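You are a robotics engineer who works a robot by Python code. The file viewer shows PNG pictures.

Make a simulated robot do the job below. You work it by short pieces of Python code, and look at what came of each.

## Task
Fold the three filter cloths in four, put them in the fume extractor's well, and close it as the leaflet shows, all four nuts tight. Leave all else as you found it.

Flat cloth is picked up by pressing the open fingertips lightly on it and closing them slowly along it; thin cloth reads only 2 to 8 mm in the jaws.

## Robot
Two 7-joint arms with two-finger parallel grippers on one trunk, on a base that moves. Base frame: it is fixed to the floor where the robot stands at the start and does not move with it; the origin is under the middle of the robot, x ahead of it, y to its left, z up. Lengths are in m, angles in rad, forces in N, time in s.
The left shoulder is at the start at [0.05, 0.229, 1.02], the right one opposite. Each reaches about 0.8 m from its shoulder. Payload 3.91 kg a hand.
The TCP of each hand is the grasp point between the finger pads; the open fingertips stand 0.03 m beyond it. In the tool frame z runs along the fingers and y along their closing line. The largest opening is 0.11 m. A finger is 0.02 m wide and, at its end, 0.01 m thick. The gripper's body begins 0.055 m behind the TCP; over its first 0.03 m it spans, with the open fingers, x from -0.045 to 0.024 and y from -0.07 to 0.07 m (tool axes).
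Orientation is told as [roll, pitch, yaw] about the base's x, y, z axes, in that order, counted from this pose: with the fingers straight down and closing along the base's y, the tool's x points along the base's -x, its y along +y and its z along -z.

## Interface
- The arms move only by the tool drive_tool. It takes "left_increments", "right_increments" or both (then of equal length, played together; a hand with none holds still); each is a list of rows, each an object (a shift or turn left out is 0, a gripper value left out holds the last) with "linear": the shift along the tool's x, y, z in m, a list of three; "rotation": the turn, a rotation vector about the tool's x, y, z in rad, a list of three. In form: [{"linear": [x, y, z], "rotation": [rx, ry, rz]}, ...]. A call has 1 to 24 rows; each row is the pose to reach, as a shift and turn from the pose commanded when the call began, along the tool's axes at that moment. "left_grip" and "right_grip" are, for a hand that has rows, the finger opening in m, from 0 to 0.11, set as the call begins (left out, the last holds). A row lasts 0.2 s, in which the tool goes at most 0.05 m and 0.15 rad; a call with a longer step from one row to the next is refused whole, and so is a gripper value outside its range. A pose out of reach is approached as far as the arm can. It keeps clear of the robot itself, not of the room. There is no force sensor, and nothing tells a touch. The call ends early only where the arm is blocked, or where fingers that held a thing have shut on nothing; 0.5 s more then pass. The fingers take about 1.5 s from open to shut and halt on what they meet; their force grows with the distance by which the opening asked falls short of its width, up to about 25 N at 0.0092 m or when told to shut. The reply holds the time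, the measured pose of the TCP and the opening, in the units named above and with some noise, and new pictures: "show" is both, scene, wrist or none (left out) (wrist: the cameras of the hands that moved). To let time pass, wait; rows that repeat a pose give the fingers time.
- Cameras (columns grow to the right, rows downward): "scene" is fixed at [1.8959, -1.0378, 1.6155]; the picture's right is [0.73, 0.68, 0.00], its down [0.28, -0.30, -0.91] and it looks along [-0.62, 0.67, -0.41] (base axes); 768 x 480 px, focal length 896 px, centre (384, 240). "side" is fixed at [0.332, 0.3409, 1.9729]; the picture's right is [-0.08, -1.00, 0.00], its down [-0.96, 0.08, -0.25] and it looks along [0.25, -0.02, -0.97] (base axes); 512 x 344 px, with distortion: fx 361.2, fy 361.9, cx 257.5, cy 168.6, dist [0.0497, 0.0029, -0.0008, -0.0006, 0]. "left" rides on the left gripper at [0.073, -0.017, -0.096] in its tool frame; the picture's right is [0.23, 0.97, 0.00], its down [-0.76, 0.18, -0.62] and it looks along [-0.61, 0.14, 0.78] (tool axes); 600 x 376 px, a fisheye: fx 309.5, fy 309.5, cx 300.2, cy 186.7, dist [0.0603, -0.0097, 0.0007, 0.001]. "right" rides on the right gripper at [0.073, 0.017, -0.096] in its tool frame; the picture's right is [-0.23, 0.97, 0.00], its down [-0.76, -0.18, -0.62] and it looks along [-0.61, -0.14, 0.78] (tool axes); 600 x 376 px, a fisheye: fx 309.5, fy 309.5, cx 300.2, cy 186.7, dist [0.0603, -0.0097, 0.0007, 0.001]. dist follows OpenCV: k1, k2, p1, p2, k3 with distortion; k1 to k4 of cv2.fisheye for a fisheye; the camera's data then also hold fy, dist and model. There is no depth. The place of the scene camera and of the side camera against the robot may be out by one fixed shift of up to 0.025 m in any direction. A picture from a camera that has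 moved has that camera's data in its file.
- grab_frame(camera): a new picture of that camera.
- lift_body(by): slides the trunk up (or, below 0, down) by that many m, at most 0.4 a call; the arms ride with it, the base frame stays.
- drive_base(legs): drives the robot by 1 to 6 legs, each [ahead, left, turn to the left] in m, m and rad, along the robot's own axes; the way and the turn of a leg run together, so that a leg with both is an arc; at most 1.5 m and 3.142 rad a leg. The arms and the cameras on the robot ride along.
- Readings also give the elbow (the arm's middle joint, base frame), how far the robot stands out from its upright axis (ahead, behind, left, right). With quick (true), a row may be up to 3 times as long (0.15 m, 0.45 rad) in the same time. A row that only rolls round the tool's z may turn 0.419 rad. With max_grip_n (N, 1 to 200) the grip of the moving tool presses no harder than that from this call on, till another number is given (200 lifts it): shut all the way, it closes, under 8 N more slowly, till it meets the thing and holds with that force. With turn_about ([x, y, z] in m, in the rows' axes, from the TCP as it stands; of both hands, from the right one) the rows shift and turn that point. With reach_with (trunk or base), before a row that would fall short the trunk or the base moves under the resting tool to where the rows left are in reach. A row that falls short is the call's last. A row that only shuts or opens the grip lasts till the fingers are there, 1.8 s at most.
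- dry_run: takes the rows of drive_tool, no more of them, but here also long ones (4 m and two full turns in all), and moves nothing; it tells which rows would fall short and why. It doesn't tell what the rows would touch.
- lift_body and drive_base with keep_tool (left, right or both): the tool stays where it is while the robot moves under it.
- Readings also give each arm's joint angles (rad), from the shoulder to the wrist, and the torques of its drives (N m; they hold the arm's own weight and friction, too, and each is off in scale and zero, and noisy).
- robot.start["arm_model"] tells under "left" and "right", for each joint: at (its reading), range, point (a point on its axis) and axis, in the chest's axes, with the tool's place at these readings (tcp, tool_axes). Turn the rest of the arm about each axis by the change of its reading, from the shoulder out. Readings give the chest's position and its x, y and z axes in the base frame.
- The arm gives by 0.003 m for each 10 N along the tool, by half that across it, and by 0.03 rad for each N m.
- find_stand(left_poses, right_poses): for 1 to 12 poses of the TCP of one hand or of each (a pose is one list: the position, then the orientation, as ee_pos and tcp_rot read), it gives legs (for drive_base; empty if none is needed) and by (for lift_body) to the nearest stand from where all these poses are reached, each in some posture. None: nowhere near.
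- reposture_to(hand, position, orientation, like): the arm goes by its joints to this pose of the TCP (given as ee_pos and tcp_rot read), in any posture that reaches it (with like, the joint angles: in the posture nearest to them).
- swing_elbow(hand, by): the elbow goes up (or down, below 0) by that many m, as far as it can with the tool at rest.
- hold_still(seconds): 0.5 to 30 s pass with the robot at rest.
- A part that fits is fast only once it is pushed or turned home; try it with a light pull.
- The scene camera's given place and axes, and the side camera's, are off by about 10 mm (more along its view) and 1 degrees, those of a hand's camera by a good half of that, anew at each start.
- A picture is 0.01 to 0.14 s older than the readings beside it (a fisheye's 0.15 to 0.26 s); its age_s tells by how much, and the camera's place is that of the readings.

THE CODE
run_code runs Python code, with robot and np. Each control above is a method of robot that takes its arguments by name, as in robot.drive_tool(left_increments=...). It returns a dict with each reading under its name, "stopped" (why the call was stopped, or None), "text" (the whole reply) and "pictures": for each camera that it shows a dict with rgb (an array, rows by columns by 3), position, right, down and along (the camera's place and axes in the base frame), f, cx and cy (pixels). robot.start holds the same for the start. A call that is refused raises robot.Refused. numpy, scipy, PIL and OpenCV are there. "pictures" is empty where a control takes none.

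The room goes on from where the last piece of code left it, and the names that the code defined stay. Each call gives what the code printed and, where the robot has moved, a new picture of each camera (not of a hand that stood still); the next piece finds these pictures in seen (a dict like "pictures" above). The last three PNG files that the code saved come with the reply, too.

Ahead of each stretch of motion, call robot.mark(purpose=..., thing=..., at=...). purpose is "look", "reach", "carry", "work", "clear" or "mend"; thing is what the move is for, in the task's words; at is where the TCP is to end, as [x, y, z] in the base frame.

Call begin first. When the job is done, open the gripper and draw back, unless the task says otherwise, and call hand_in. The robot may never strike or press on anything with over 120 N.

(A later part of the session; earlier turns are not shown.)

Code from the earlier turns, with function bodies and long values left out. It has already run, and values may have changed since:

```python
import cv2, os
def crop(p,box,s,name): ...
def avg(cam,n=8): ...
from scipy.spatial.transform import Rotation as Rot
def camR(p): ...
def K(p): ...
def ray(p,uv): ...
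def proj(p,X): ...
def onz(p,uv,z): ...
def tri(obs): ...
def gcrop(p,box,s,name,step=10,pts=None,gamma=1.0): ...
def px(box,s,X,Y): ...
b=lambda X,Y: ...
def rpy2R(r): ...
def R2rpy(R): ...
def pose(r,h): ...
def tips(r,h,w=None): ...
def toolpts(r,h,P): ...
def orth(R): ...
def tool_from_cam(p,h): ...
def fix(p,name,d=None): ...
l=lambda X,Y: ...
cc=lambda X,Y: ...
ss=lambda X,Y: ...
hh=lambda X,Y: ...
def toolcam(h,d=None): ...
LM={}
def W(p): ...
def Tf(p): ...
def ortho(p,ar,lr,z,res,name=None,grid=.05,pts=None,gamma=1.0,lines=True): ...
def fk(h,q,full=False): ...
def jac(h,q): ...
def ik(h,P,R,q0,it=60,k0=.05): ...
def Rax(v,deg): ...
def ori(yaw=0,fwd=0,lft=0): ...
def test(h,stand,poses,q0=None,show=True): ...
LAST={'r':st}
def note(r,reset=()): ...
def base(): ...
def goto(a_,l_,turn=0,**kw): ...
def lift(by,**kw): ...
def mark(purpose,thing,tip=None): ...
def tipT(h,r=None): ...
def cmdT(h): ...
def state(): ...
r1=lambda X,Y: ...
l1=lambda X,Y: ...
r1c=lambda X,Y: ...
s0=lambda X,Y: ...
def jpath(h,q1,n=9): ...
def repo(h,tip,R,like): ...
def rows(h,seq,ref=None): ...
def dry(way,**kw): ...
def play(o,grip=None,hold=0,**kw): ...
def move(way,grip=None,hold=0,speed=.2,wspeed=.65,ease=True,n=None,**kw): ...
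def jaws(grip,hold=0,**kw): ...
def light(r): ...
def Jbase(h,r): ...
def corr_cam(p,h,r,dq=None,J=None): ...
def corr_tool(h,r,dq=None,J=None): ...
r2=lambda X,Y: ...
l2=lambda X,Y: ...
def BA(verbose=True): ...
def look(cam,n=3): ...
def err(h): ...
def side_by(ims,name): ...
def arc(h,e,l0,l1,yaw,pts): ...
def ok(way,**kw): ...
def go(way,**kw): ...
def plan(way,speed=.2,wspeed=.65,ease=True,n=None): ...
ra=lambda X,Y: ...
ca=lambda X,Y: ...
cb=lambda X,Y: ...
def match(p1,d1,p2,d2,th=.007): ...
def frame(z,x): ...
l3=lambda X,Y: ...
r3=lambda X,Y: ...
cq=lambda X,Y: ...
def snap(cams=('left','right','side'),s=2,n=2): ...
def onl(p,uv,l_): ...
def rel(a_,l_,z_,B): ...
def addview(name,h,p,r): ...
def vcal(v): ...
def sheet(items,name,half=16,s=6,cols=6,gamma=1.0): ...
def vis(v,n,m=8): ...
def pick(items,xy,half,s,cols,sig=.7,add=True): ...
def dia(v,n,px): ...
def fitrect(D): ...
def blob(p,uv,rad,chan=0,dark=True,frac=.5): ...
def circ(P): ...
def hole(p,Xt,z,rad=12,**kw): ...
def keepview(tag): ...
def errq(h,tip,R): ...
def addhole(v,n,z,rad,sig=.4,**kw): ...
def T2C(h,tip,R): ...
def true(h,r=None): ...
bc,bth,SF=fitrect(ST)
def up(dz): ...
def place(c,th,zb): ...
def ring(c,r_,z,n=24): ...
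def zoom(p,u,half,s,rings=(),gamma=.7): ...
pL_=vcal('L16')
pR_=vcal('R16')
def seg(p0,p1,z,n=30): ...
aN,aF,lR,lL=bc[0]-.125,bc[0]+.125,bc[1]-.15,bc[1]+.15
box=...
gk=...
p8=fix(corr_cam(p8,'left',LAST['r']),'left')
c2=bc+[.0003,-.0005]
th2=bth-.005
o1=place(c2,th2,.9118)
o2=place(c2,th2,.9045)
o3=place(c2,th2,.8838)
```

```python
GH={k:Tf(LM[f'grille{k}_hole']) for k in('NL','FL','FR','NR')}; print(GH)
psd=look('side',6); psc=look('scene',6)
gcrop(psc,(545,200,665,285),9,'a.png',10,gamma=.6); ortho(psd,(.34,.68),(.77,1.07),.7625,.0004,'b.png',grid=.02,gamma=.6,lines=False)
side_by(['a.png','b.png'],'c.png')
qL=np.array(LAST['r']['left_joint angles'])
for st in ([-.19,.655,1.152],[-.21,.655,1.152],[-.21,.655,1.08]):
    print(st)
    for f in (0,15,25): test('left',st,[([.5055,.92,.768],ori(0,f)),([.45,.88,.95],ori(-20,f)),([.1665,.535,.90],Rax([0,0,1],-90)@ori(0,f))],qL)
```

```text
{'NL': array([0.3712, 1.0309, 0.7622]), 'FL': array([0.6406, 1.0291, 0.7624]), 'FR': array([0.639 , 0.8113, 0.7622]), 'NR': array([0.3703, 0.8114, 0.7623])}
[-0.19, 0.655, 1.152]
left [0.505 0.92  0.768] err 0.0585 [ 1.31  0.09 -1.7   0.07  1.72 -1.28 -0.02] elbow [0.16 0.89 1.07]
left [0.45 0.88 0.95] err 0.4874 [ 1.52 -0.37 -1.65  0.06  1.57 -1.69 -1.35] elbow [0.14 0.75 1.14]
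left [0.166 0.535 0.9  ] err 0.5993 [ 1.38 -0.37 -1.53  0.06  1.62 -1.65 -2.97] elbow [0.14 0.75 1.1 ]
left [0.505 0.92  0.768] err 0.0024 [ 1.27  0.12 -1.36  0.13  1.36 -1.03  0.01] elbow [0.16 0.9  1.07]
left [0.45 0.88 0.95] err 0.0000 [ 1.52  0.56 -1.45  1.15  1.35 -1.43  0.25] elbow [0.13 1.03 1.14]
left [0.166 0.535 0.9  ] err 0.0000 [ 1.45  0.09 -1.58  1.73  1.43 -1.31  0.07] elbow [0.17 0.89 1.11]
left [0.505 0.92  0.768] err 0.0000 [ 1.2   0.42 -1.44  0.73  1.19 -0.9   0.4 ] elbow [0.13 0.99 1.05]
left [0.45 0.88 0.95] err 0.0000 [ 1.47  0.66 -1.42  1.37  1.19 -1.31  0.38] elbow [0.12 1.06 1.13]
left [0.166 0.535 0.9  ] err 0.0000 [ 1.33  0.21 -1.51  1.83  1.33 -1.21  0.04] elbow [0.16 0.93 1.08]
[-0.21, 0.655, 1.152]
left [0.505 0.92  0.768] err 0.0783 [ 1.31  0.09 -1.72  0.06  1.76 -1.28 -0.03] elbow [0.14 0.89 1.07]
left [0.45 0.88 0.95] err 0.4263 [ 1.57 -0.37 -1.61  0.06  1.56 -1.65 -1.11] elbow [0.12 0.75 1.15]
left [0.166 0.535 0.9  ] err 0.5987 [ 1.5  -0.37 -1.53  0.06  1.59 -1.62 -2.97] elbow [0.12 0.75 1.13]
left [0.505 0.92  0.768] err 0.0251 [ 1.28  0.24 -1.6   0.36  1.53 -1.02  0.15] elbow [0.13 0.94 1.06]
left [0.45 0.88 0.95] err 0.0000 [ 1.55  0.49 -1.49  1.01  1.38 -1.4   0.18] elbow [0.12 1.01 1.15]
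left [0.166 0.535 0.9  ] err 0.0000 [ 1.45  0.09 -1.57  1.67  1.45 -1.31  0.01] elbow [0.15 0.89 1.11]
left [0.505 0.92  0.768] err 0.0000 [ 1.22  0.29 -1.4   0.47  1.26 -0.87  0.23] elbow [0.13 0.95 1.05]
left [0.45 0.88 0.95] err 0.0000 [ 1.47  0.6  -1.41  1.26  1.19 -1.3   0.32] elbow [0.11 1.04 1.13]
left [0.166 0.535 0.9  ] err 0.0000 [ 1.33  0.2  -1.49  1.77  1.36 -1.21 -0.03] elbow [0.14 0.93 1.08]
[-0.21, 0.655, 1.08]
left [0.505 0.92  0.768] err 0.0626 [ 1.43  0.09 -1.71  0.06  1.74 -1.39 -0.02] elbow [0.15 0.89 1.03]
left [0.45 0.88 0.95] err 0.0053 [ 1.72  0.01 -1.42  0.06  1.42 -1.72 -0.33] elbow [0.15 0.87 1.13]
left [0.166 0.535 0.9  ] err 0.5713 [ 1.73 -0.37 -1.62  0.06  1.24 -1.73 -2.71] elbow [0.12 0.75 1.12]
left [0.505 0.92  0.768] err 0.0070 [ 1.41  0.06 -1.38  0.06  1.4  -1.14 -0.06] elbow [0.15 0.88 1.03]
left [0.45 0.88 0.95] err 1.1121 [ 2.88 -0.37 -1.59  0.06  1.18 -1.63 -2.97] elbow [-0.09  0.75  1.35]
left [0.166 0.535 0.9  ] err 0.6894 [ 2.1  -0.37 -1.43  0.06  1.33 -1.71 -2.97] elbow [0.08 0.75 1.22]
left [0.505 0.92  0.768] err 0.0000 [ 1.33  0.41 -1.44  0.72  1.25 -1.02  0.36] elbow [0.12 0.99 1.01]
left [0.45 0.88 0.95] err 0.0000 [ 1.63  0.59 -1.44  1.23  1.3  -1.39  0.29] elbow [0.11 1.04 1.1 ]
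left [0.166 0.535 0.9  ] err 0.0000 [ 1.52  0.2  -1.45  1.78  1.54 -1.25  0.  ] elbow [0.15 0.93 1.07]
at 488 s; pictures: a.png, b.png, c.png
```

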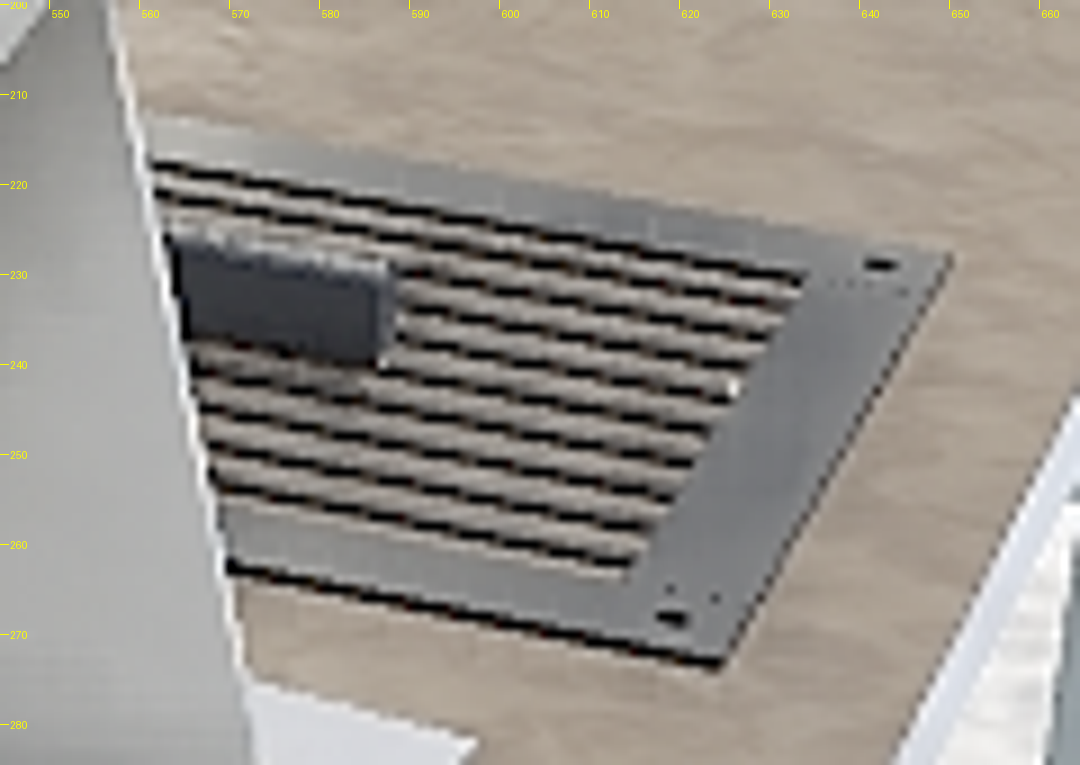

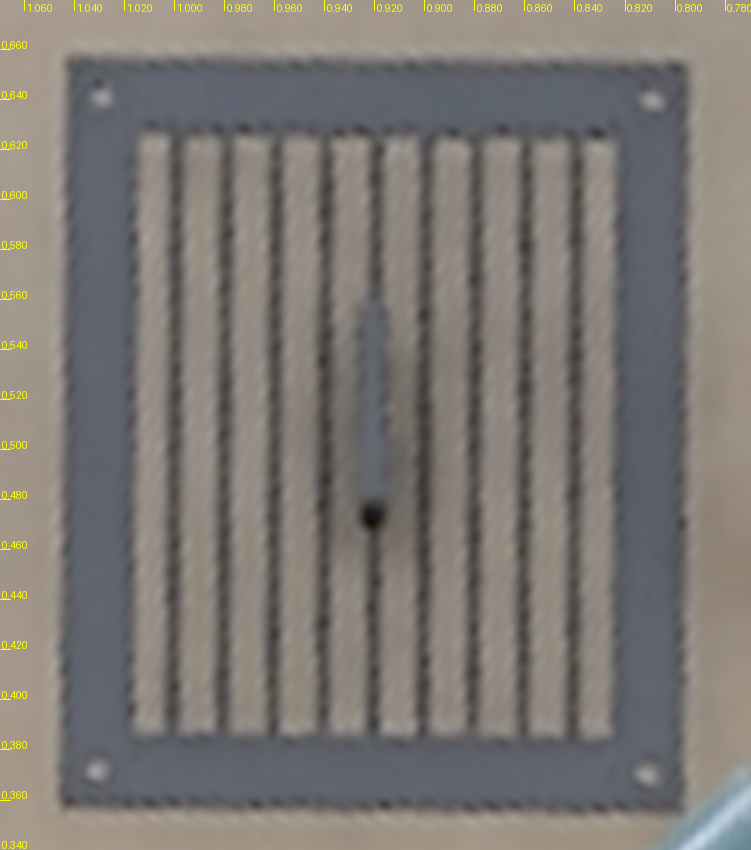

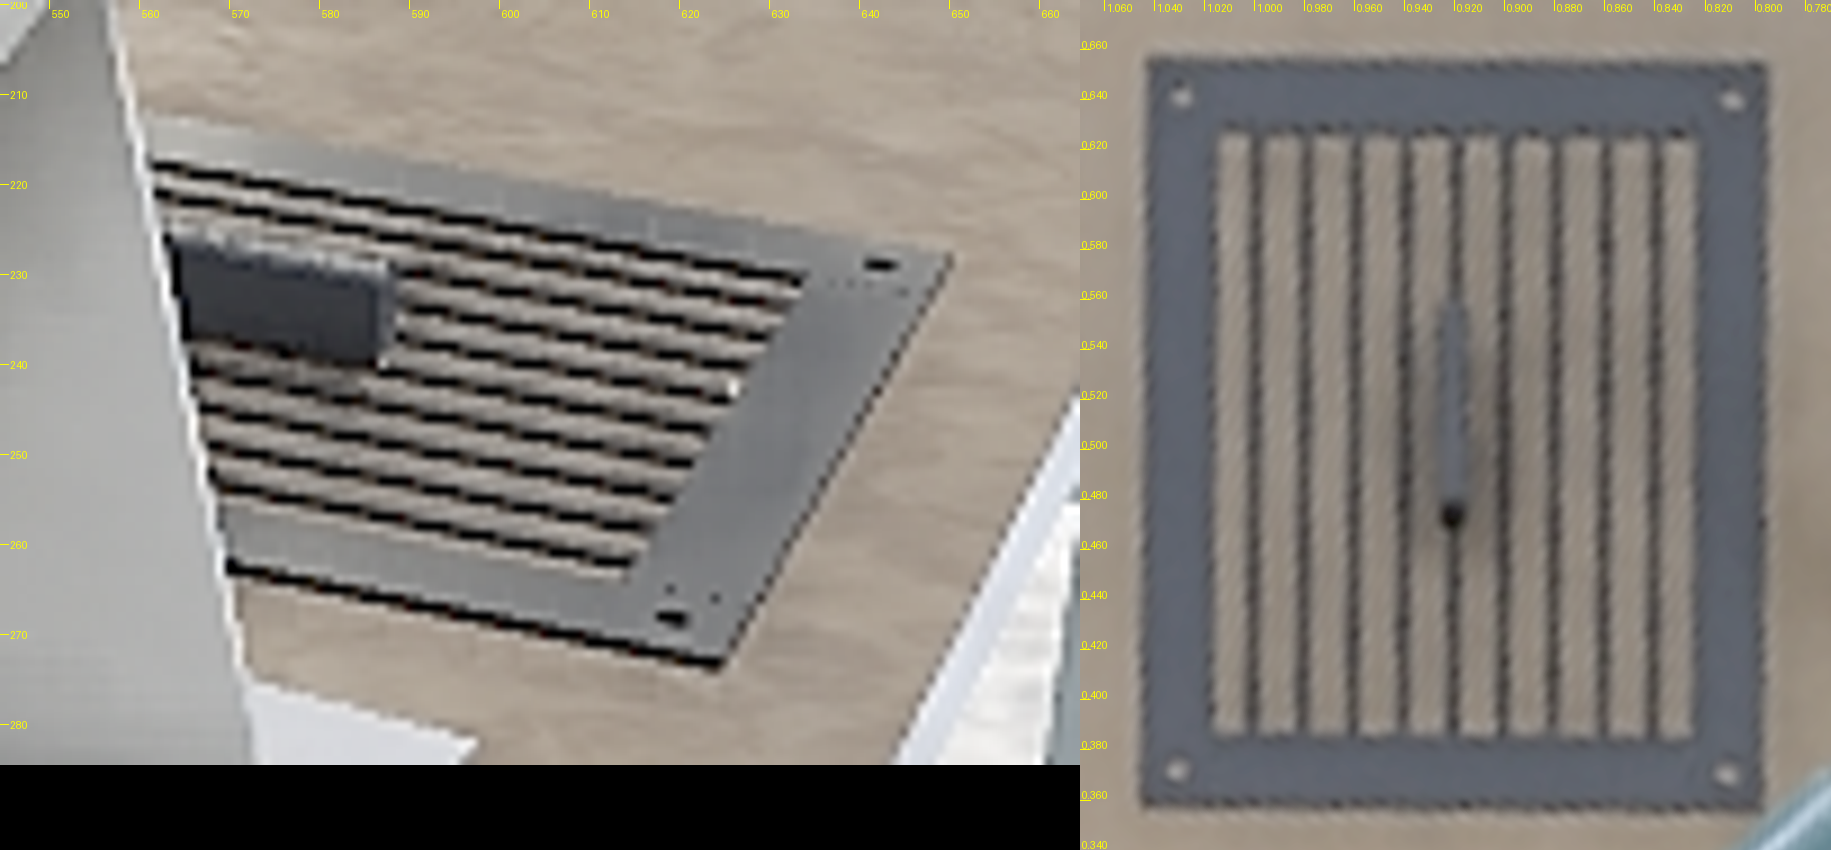

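```python
mark('clear','red gasket',[.278,.625,.95])
jaws({'left':.046,'right':.046})
pL,RL_=cmdT('left'); pR,RR_=cmdT('right')
r=go({'left':[(pL+[0,0,.03],RL_),(pL+[-.004,.02,.07],RL_)],'right':[(pR+[0,0,.03],RR_),(pR+[0,-.012,.068],RR_)]},speed=.15)
grc=np.mean([GH[k] for k in GH],0)[:2]; print(grc)
mark('reach','grille handle',[grc[0],grc[1],.768])
goto(-.208,.660)
RG=ori(0,25); hov=np.r_[grc,.768]-RG[:,2]*.055
obsR=T2C('right',np.array([.100,.432,.953]),ori(90))
pR,RR_=cmdT('right'); print(pR,obsR[0])
wl=[(np.array([.33,.78,.95]),ori(-60,8)),(np.array([.42,.90,.885]),ori(-12,20)),T2C('left',hov,RG)]
r=go({'left':wl},grip=.042); state()
keepview(19)
ps=snap(['left','right'],n=2)
```

```text
[0.5053 0.9207]
base [-0.2081  0.6596  1.1534] head 0.0007
[0.1013 0.4318 0.9491] [0.0961 0.4295 0.9499]
t 494.0 chest [-0.2081  0.6595  1.1523]
left tip [0.4833 0.9213 0.8212] cmd [0.4833 0.9216 0.8208] z [ 0.429  0.001 -0.903] x [-0.903 -0.009 -0.429] w 0.0417 q [1.494, 0.483, -1.946, 0.925, 1.527, -0.81, 0.559] tau [12.97, 0.37, 3.03, -0.86, -0.21, 0.52, 0.0]
right tip [0.1013 0.4319 0.9494] cmd [0.1013 0.4318 0.9491] z [-0.019 -0.012 -1.   ] x [ 0.008 -1.     0.012] w 0.0456 q [1.515, 1.136, -1.44, 2.379, 1.628, -1.662, -0.333] tau [8.04, 0.27, 4.68, -0.02, 0.02, -0.01, -0.04]
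at 494 s; pictures: scene, right, left, side, left.png, right.png
```

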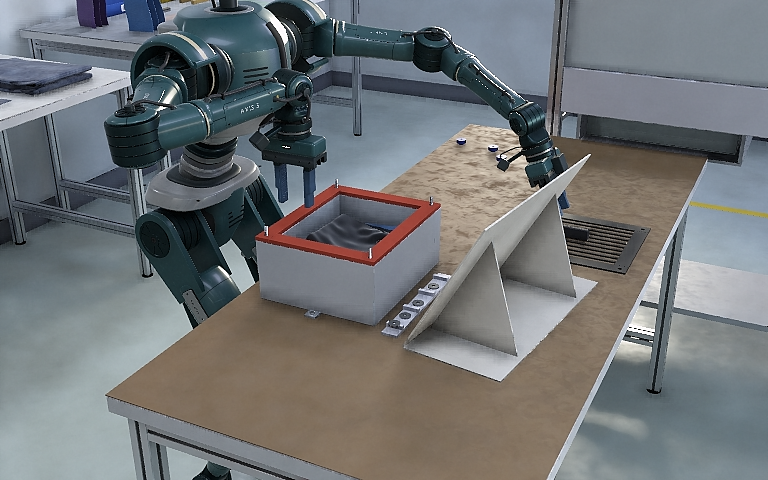

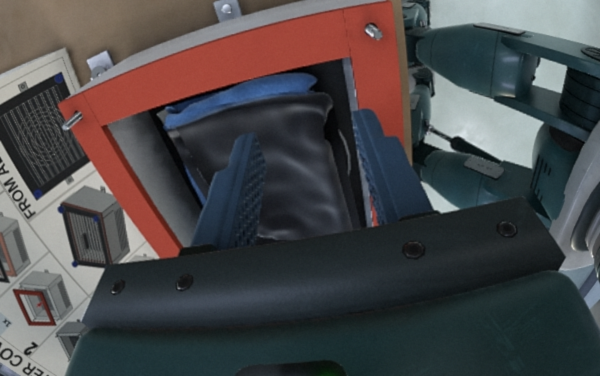

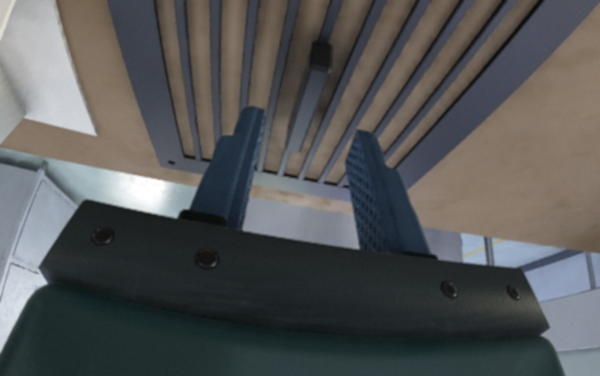

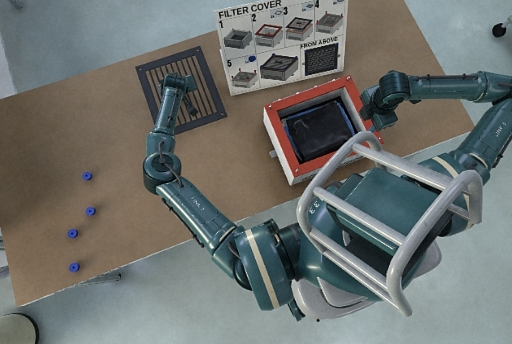

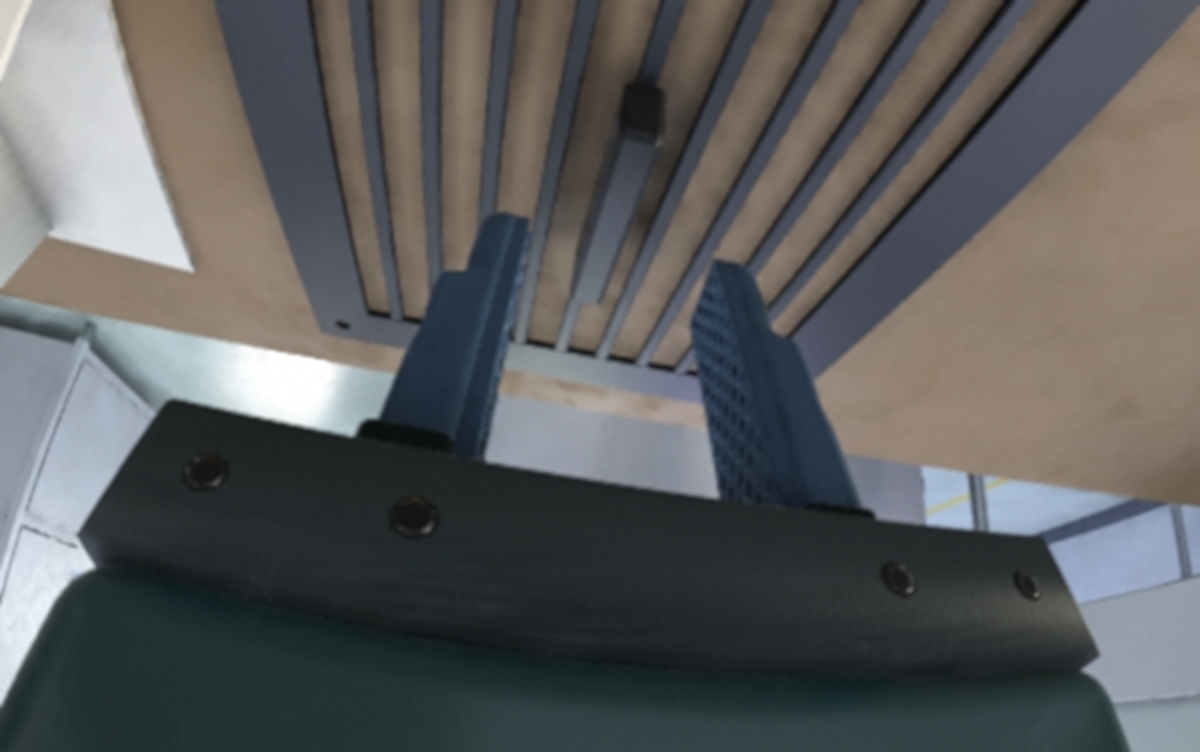

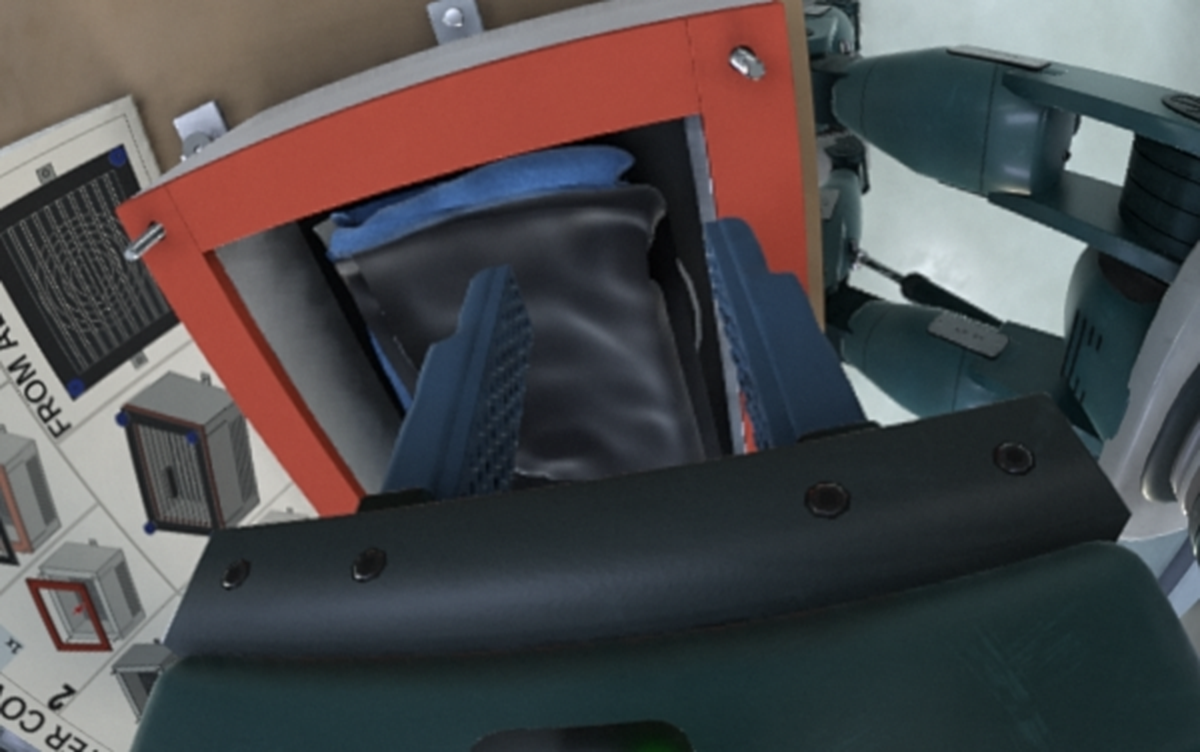

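```python
p=vcal('L19')
def boxw(c,da,dl,z0,z1,n=12):
    P=[]
    for z in(z0,z1):
        cs=[(c[0]-da,c[1]-dl),(c[0]+da,c[1]-dl),(c[0]+da,c[1]+dl),(c[0]-da,c[1]+dl)]
        for i in range(4): P.append(seg(cs[i],cs[(i+1)%4],z,n))
    return np.vstack(P)
zoom(p,(310,100),70,7,[(boxw(grc,.04,.005,.7625,.7875),(0,255,0))],.6).save('a.png')
ortho(p,(.42,.68),(.78,1.06),.7625,.0003,'b.png',grid=.02,gamma=.7,lines=False,pts=[GH['FL'],GH['FR'],grc.tolist()+[0]])
print(true('left'))
```

```text
(array([0.482 , 0.9203, 0.8182]), array([[-0.9045, -0.0005,  0.4264],
       [-0.0002,  1.    ,  0.0007],
       [-0.4264,  0.0006, -0.9045]]))
at 494 s; pictures: a.png, b.png
```

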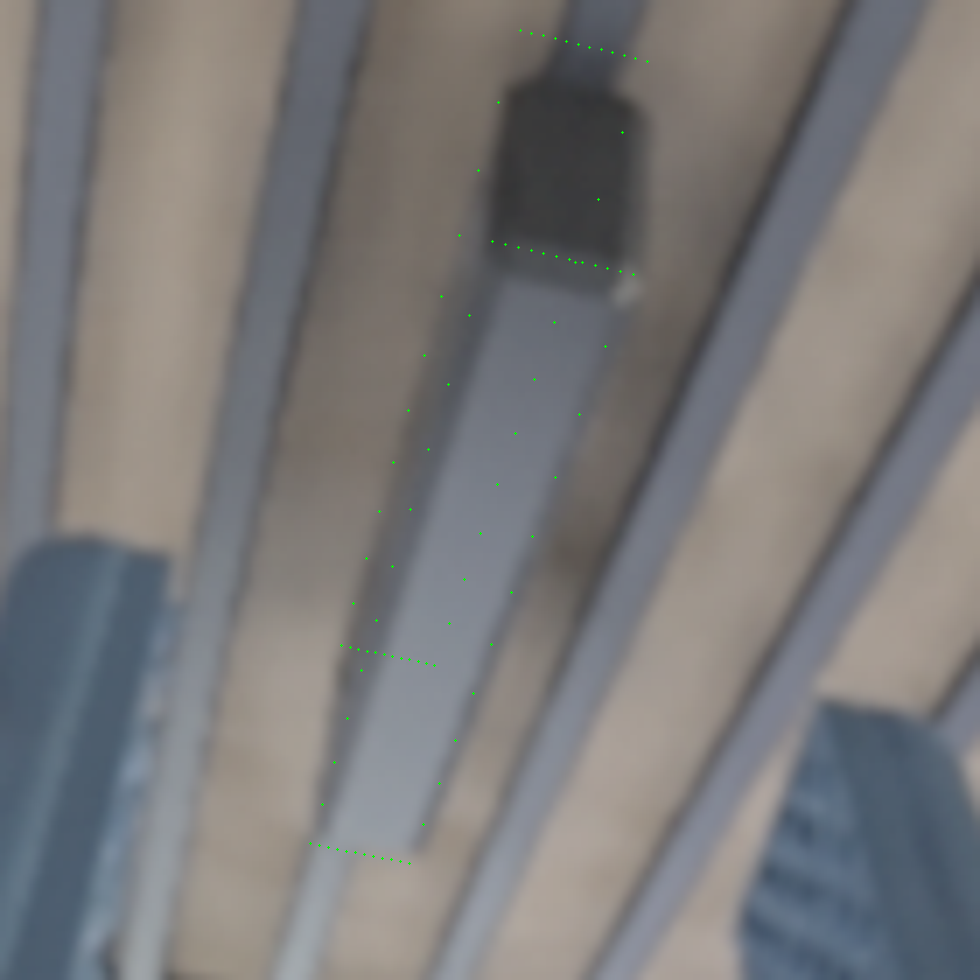

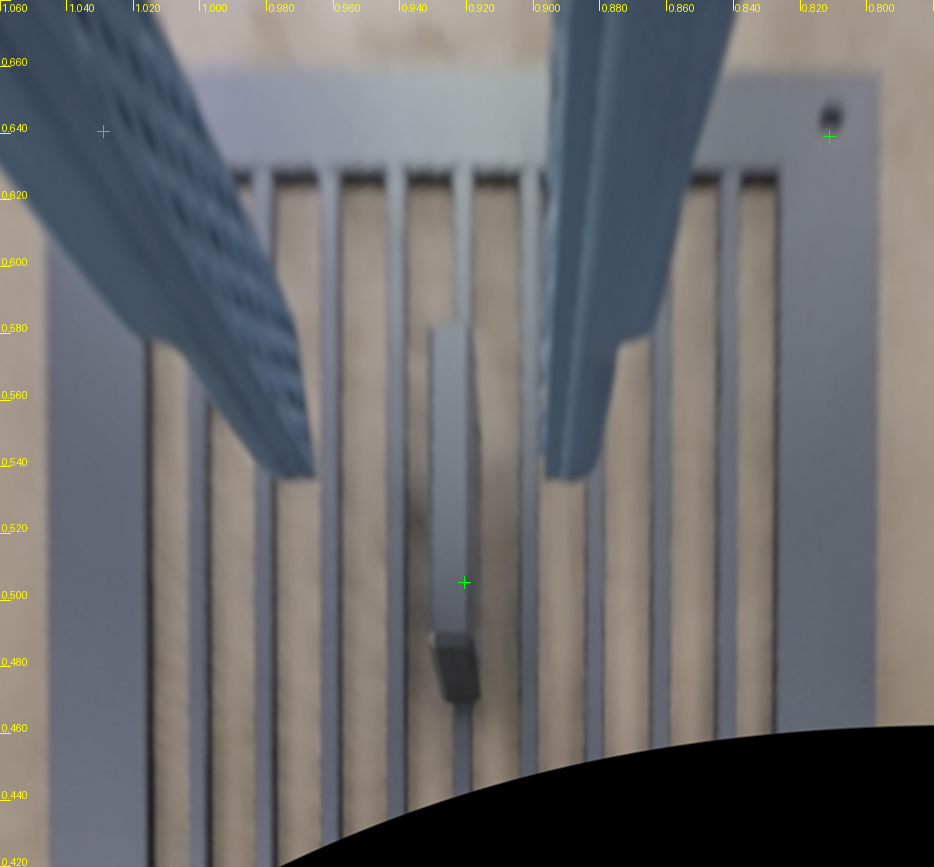

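```python
RG=Rax([0,0,1],-.26)@ori(0,25); gG=np.array([.5095,.9209,.7700])
r=go({'left':[T2C('left',gG,RG)]},speed=.1,grip=.032); print(true('left'))
keepview(20)
jaws({'left':0.}); state()
keepview(21); TG=true('left')
mark('carry','grille onto the studs',[bc[0],bc[1],.90])
r=go({'left':[T2C('left',gG+[-.004,.002,.03],RG)]},speed=.07); state()
keepview(22)
ps=snap(['left'],n=2)
side_by([zoom(vcal(v),(300,120),115,2,(),.7) for v in('L20','L21','L22')],'z.png')
```

```text
(array([0.51  , 0.9208, 0.7704]), array([[-0.9048,  0.0005,  0.4258],
       [ 0.0003,  1.    , -0.0006],
       [-0.4258, -0.0004, -0.9048]]))
t 495.9 chest [-0.208   0.6594  1.1523]
left tip [0.5112 0.9225 0.7736] cmd [0.5105 0.9219 0.7725] z [ 0.428 -0.003 -0.904] x [-0.904 -0.009 -0.428] w 0.0117 q [1.321, 0.267, -1.819, 0.443, 1.651, -0.785, 0.237] tau [13.02, 0.64, 1.76, -0.83, -0.11, 0.31, -0.06]
right tip [0.1012 0.4318 0.9493] cmd [0.1013 0.4318 0.9491] z [-0.021 -0.012 -1.   ] x [ 0.007 -1.     0.012] w 0.0456 q [1.515, 1.136, -1.44, 2.379, 1.628, -1.662, -0.333] tau [8.19, 0.76, 4.76, 0.12, 0.02, -0.04, -0.03]
t 497.2 chest [-0.2079  0.6596  1.1523]
left tip [0.5069 0.9246 0.8037] cmd [0.5066 0.9239 0.8027] z [ 0.428 -0.001 -0.904] x [-0.904 -0.009 -0.428] w 0.0117 q [1.398, 0.365, -1.845, 0.642, 1.59, -0.82, 0.361] tau [13.73, -0.5, 3.04, -1.05, -0.05, 0.52, -0.07]
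right tip [0.1014 0.4319 0.9493] cmd [0.1013 0.4318 0.9491] z [-0.021 -0.012 -1.   ] x [ 0.007 -1.     0.012] w 0.0456 q [1.515, 1.136, -1.44, 2.379, 1.628, -1.662, -0.333] tau [8.28, 0.38, 4.77, 0.12, 0.01, -0.04, -0.02]
at 497 s; pictures: scene, left, side, left.png, z.png
```

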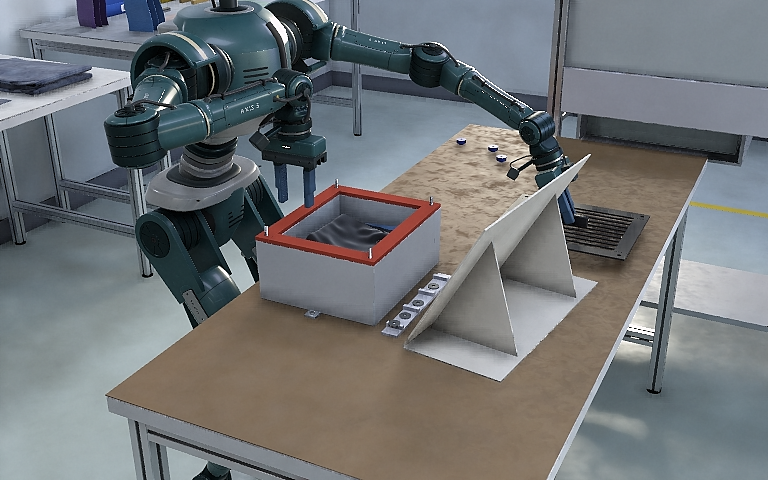

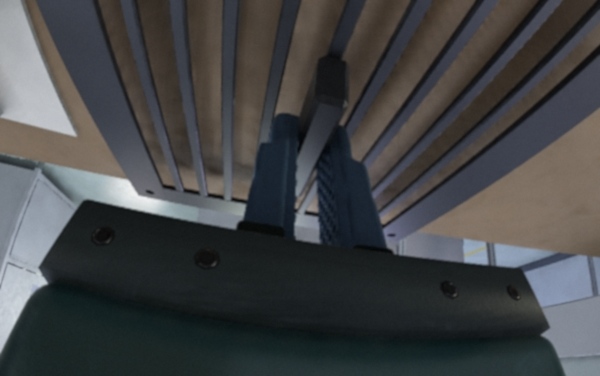

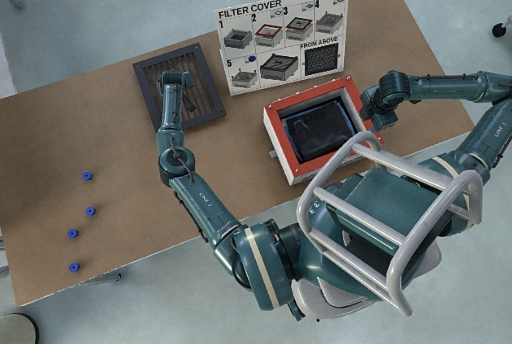

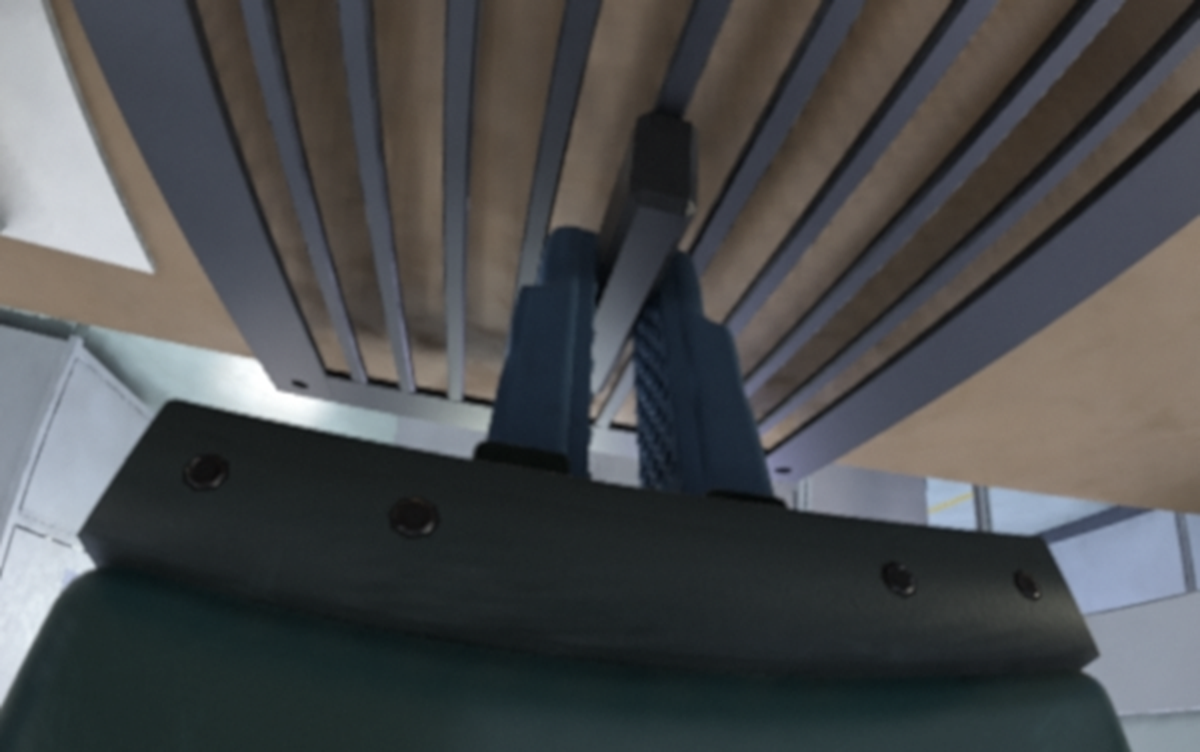

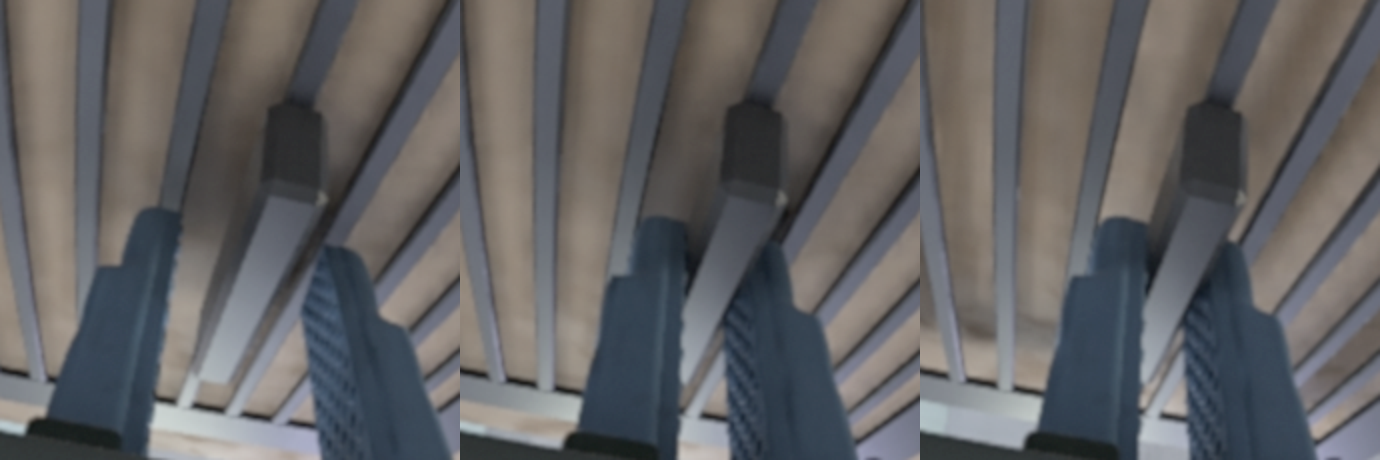

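```python
grc2=np.array([.5063,.9207]); gy=-.0045
def gplace(c,th,zb,tilt=(0,0)):
    Rz=Rot.from_rotvec([tilt[0],tilt[1],0]).as_matrix()@Rax([0,0,1],np.degrees(th-gy))
    return T2C('left',Rz@(gG-np.r_[grc2,.7595])+np.r_[c,zb],Rz@RG)
thG=bth-np.pi/2
wl=[gplace((.46,.935),-.05,.87),gplace((.37,.90),-.35,.932),gplace((.255,.73),-1.1,.934),gplace((.175,.56),thG+.03,.931),gplace(bc,thG,.9165)]
r=go({'left':wl},speed=[.18,.2,.2,.18,.07]); state()
keepview(23)
ps=snap(['left','right'],n=2)
```

```text
t 501.5 chest [-0.2079  0.6596  1.1531]
left tip [0.1686 0.5321 0.9295] cmd [0.1685 0.5322 0.9293] z [ 0.002 -0.422 -0.906] x [-0.009  0.906 -0.422] w 0.0117 q [1.703, 0.159, -1.784, 1.759, 1.66, -0.923, 0.016] tau [10.4, 0.25, 5.57, -0.44, -0.06, 0.7, -0.02]
right tip [0.1014 0.4319 0.9493] cmd [0.1013 0.4318 0.9491] z [-0.021 -0.012 -1.   ] x [ 0.008 -1.     0.012] w 0.0456 q [1.513, 1.136, -1.442, 2.379, 1.625, -1.66, -0.333] tau [8.24, 0.91, 4.81, 0.04, 0.02, -0.04, -0.02]
at 502 s; pictures: scene, left, side, left.png, right.png
```

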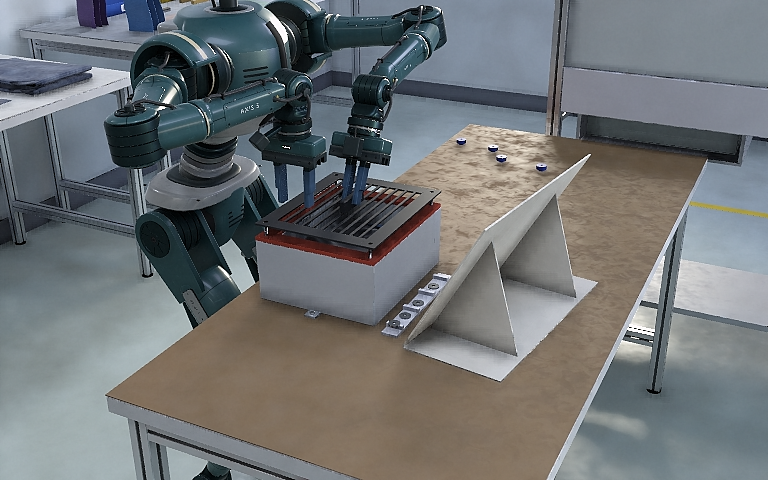

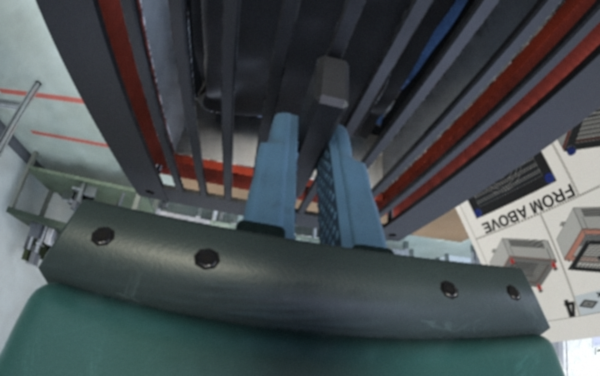

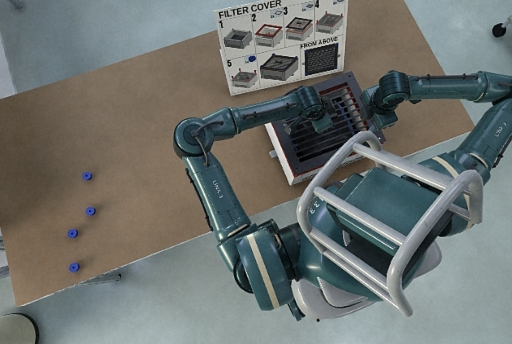

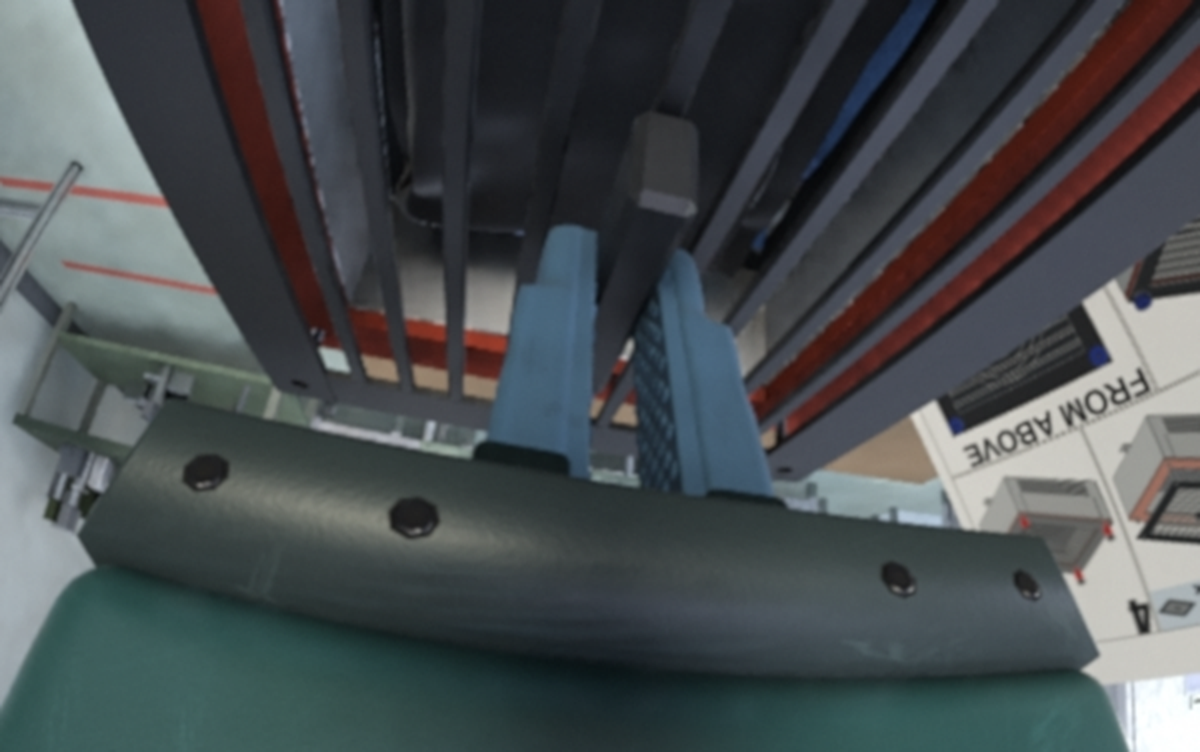

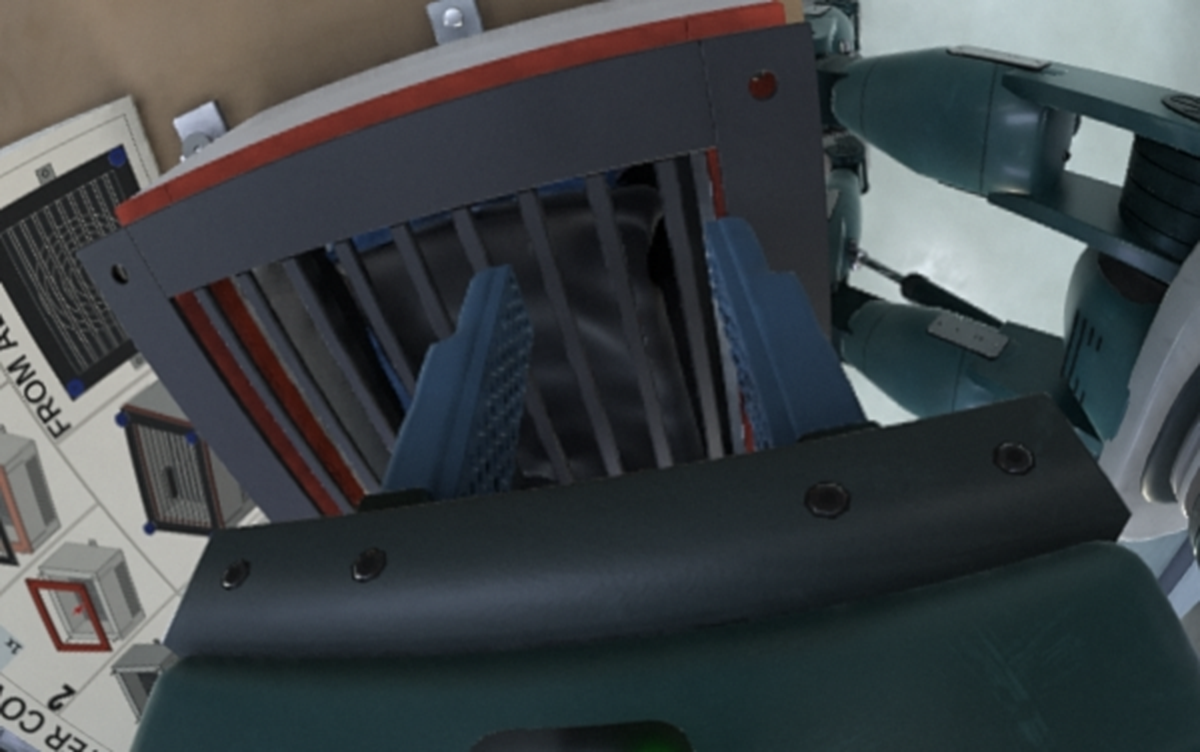

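```python
A_=vcal('R22'); B_=vcal('R23')
ims=[]
for k in('NR','FR'):
    u=proj(A_,W([*SF[k],.912]))
    ims.append(zoom(A_,u,20,12,[(ring(SF[k],.002,.910),(0,255,255)),(ring(SF[k],.0037,.889),(0,255,0))],.8))
    ims.append(zoom(B_,u,20,12,[(ring(SF[k],.0037,.9195),(0,255,0)),(ring(SF[k],.0037,.9165),(255,255,0))],.55))
    print(k,np.round(u))
side_by(ims[:2],'z1.png'); side_by(ims[2:],'z2.png')
for box in((205,0,250,25),(400,60,560,180),(0,30,60,110)):
    x0,y0,x1,y1=box; a=A_['rgb'][y0:y1,x0:x1].mean(2).astype(np.float32); b=B_['rgb'][y0:y1,x0:x1].mean(2).astype(np.float32)
    print(cv2.phaseCorrelate(a,b,cv2.createHanningWindow(a.shape[::-1],cv2.CV_32F)))
print(proj(A_,W([.166,.37,.76])),proj(B_,W([.166,.37,.76])))
```

```text
NR [379.  34.]
FR [ 63. 128.]
((0.6033362158076692, 0.7919386624821083), 0.9874746284484863)
((0.029067848173781385, 0.36533489501211847), 0.9606918544570605)
((-0.009018062300210516, 0.061384072664758094), 0.9864348103602727)
[227.7037   3.4003] [227.7145   3.3891]
at 502 s; pictures: z1.png, z2.png
```

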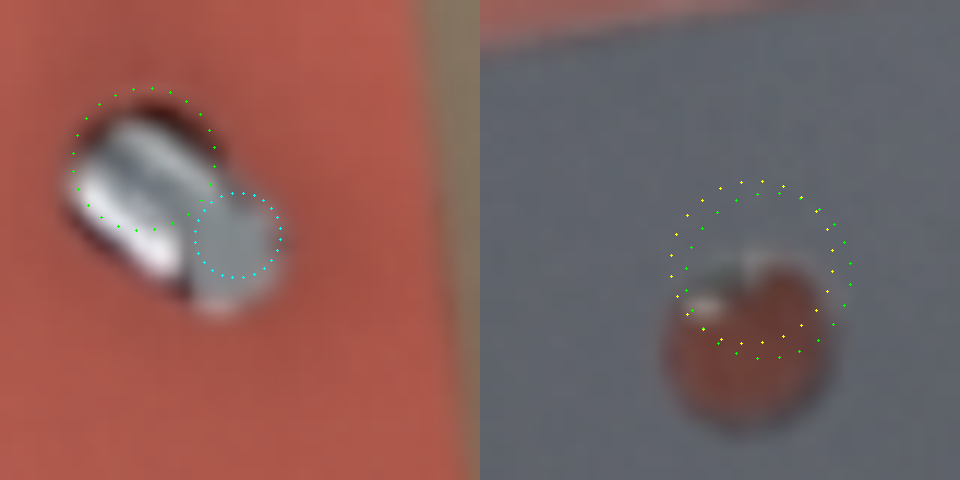

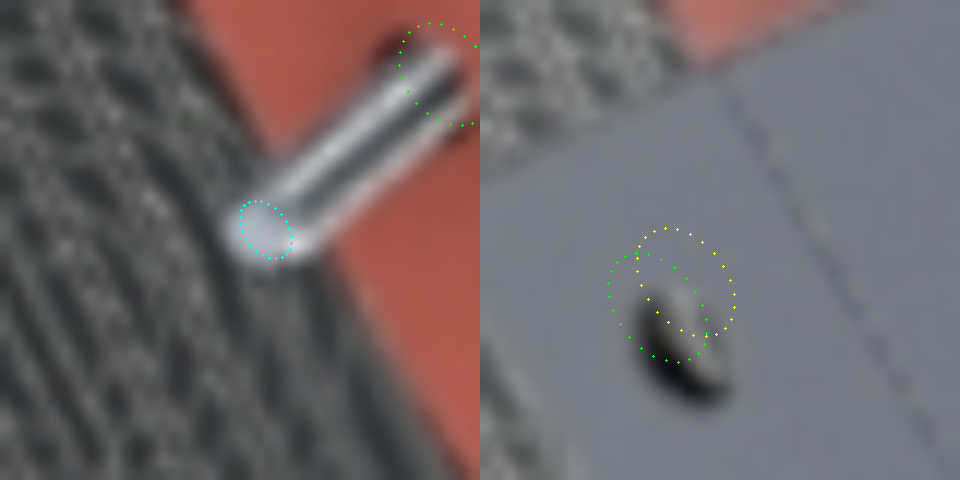

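```python
def zuv(c,half,s,xy): return np.array([xy[0]/s-.5+c[0]-half,xy[1]/s-.5+c[1]-half])
sN=zuv((379,34),20,12,(240,250)); sF=zuv((63,128),20,12,(260,233)); hN=zuv((379,34),20,12,(268,350)); hF=zuv((63,128),20,12,(202,346))
SN=Tf(onz(A_,sN,.910)); SFr=Tf(onz(A_,sF,.910)); print(SN,SFr,np.linalg.norm(SN-SFr))
for z in(.9175,.9185,.9195,.9205):
    HN=Tf(onz(B_,hN,z)); HF=Tf(onz(B_,hF,z)); print(z,(HN-SN)[:2]*1e3,(HF-SFr)[:2]*1e3,np.linalg.norm(HN-HF))
side_by([zoom(A_,(385,14),14,16,(),1),zoom(B_,(385,14),14,16,(),1),zoom(A_,(226,10),10,16,(),1),zoom(B_,(226,10),10,16,(),1)],'z1.png')
ortho(B_,(.03,.31),(.37,.52),.9195,.00025,'b.png',grid=.01,gamma=.6,lines=False,pts=[SF['NR'],SF['FR']]+[(bc[0]+.02*i,.4153) for i in range(-4,5)]+[(bc[0]+.02*i,.47) for i in range(-4,5)]+[(bc[0]+.02*i,.3853) for i in range(-6,7,2)])
pl=vcal('L23'); ortho(pl,(.03,.31),(.37,.63),.9195,.00025,'c.png',grid=.01,gamma=.6,lines=False,pts=[SF['NR'],SF['FR']]+[(bc[0]+.02*i,l_) for i in range(-4,5) for l_ in(.4153,.5,.58)])
```

```text
[0.0566 0.4009 0.91  ] [0.2772 0.4004 0.91  ] 0.22058513033642765
0.9175 [0.9154 2.9588] [1.5763 3.2421] 0.22124558708552977
0.9185 [1.1225 2.7002] [0.4477 2.9849] 0.21990982693545
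0.9195 [1.3297 2.4416] [-0.6809  2.7277] 0.2185740667853701
0.9205 [1.5369 2.1831] [-1.8095  2.4706] 0.21723830663529037
at 502 s; pictures: z1.png, b.png, c.png
```

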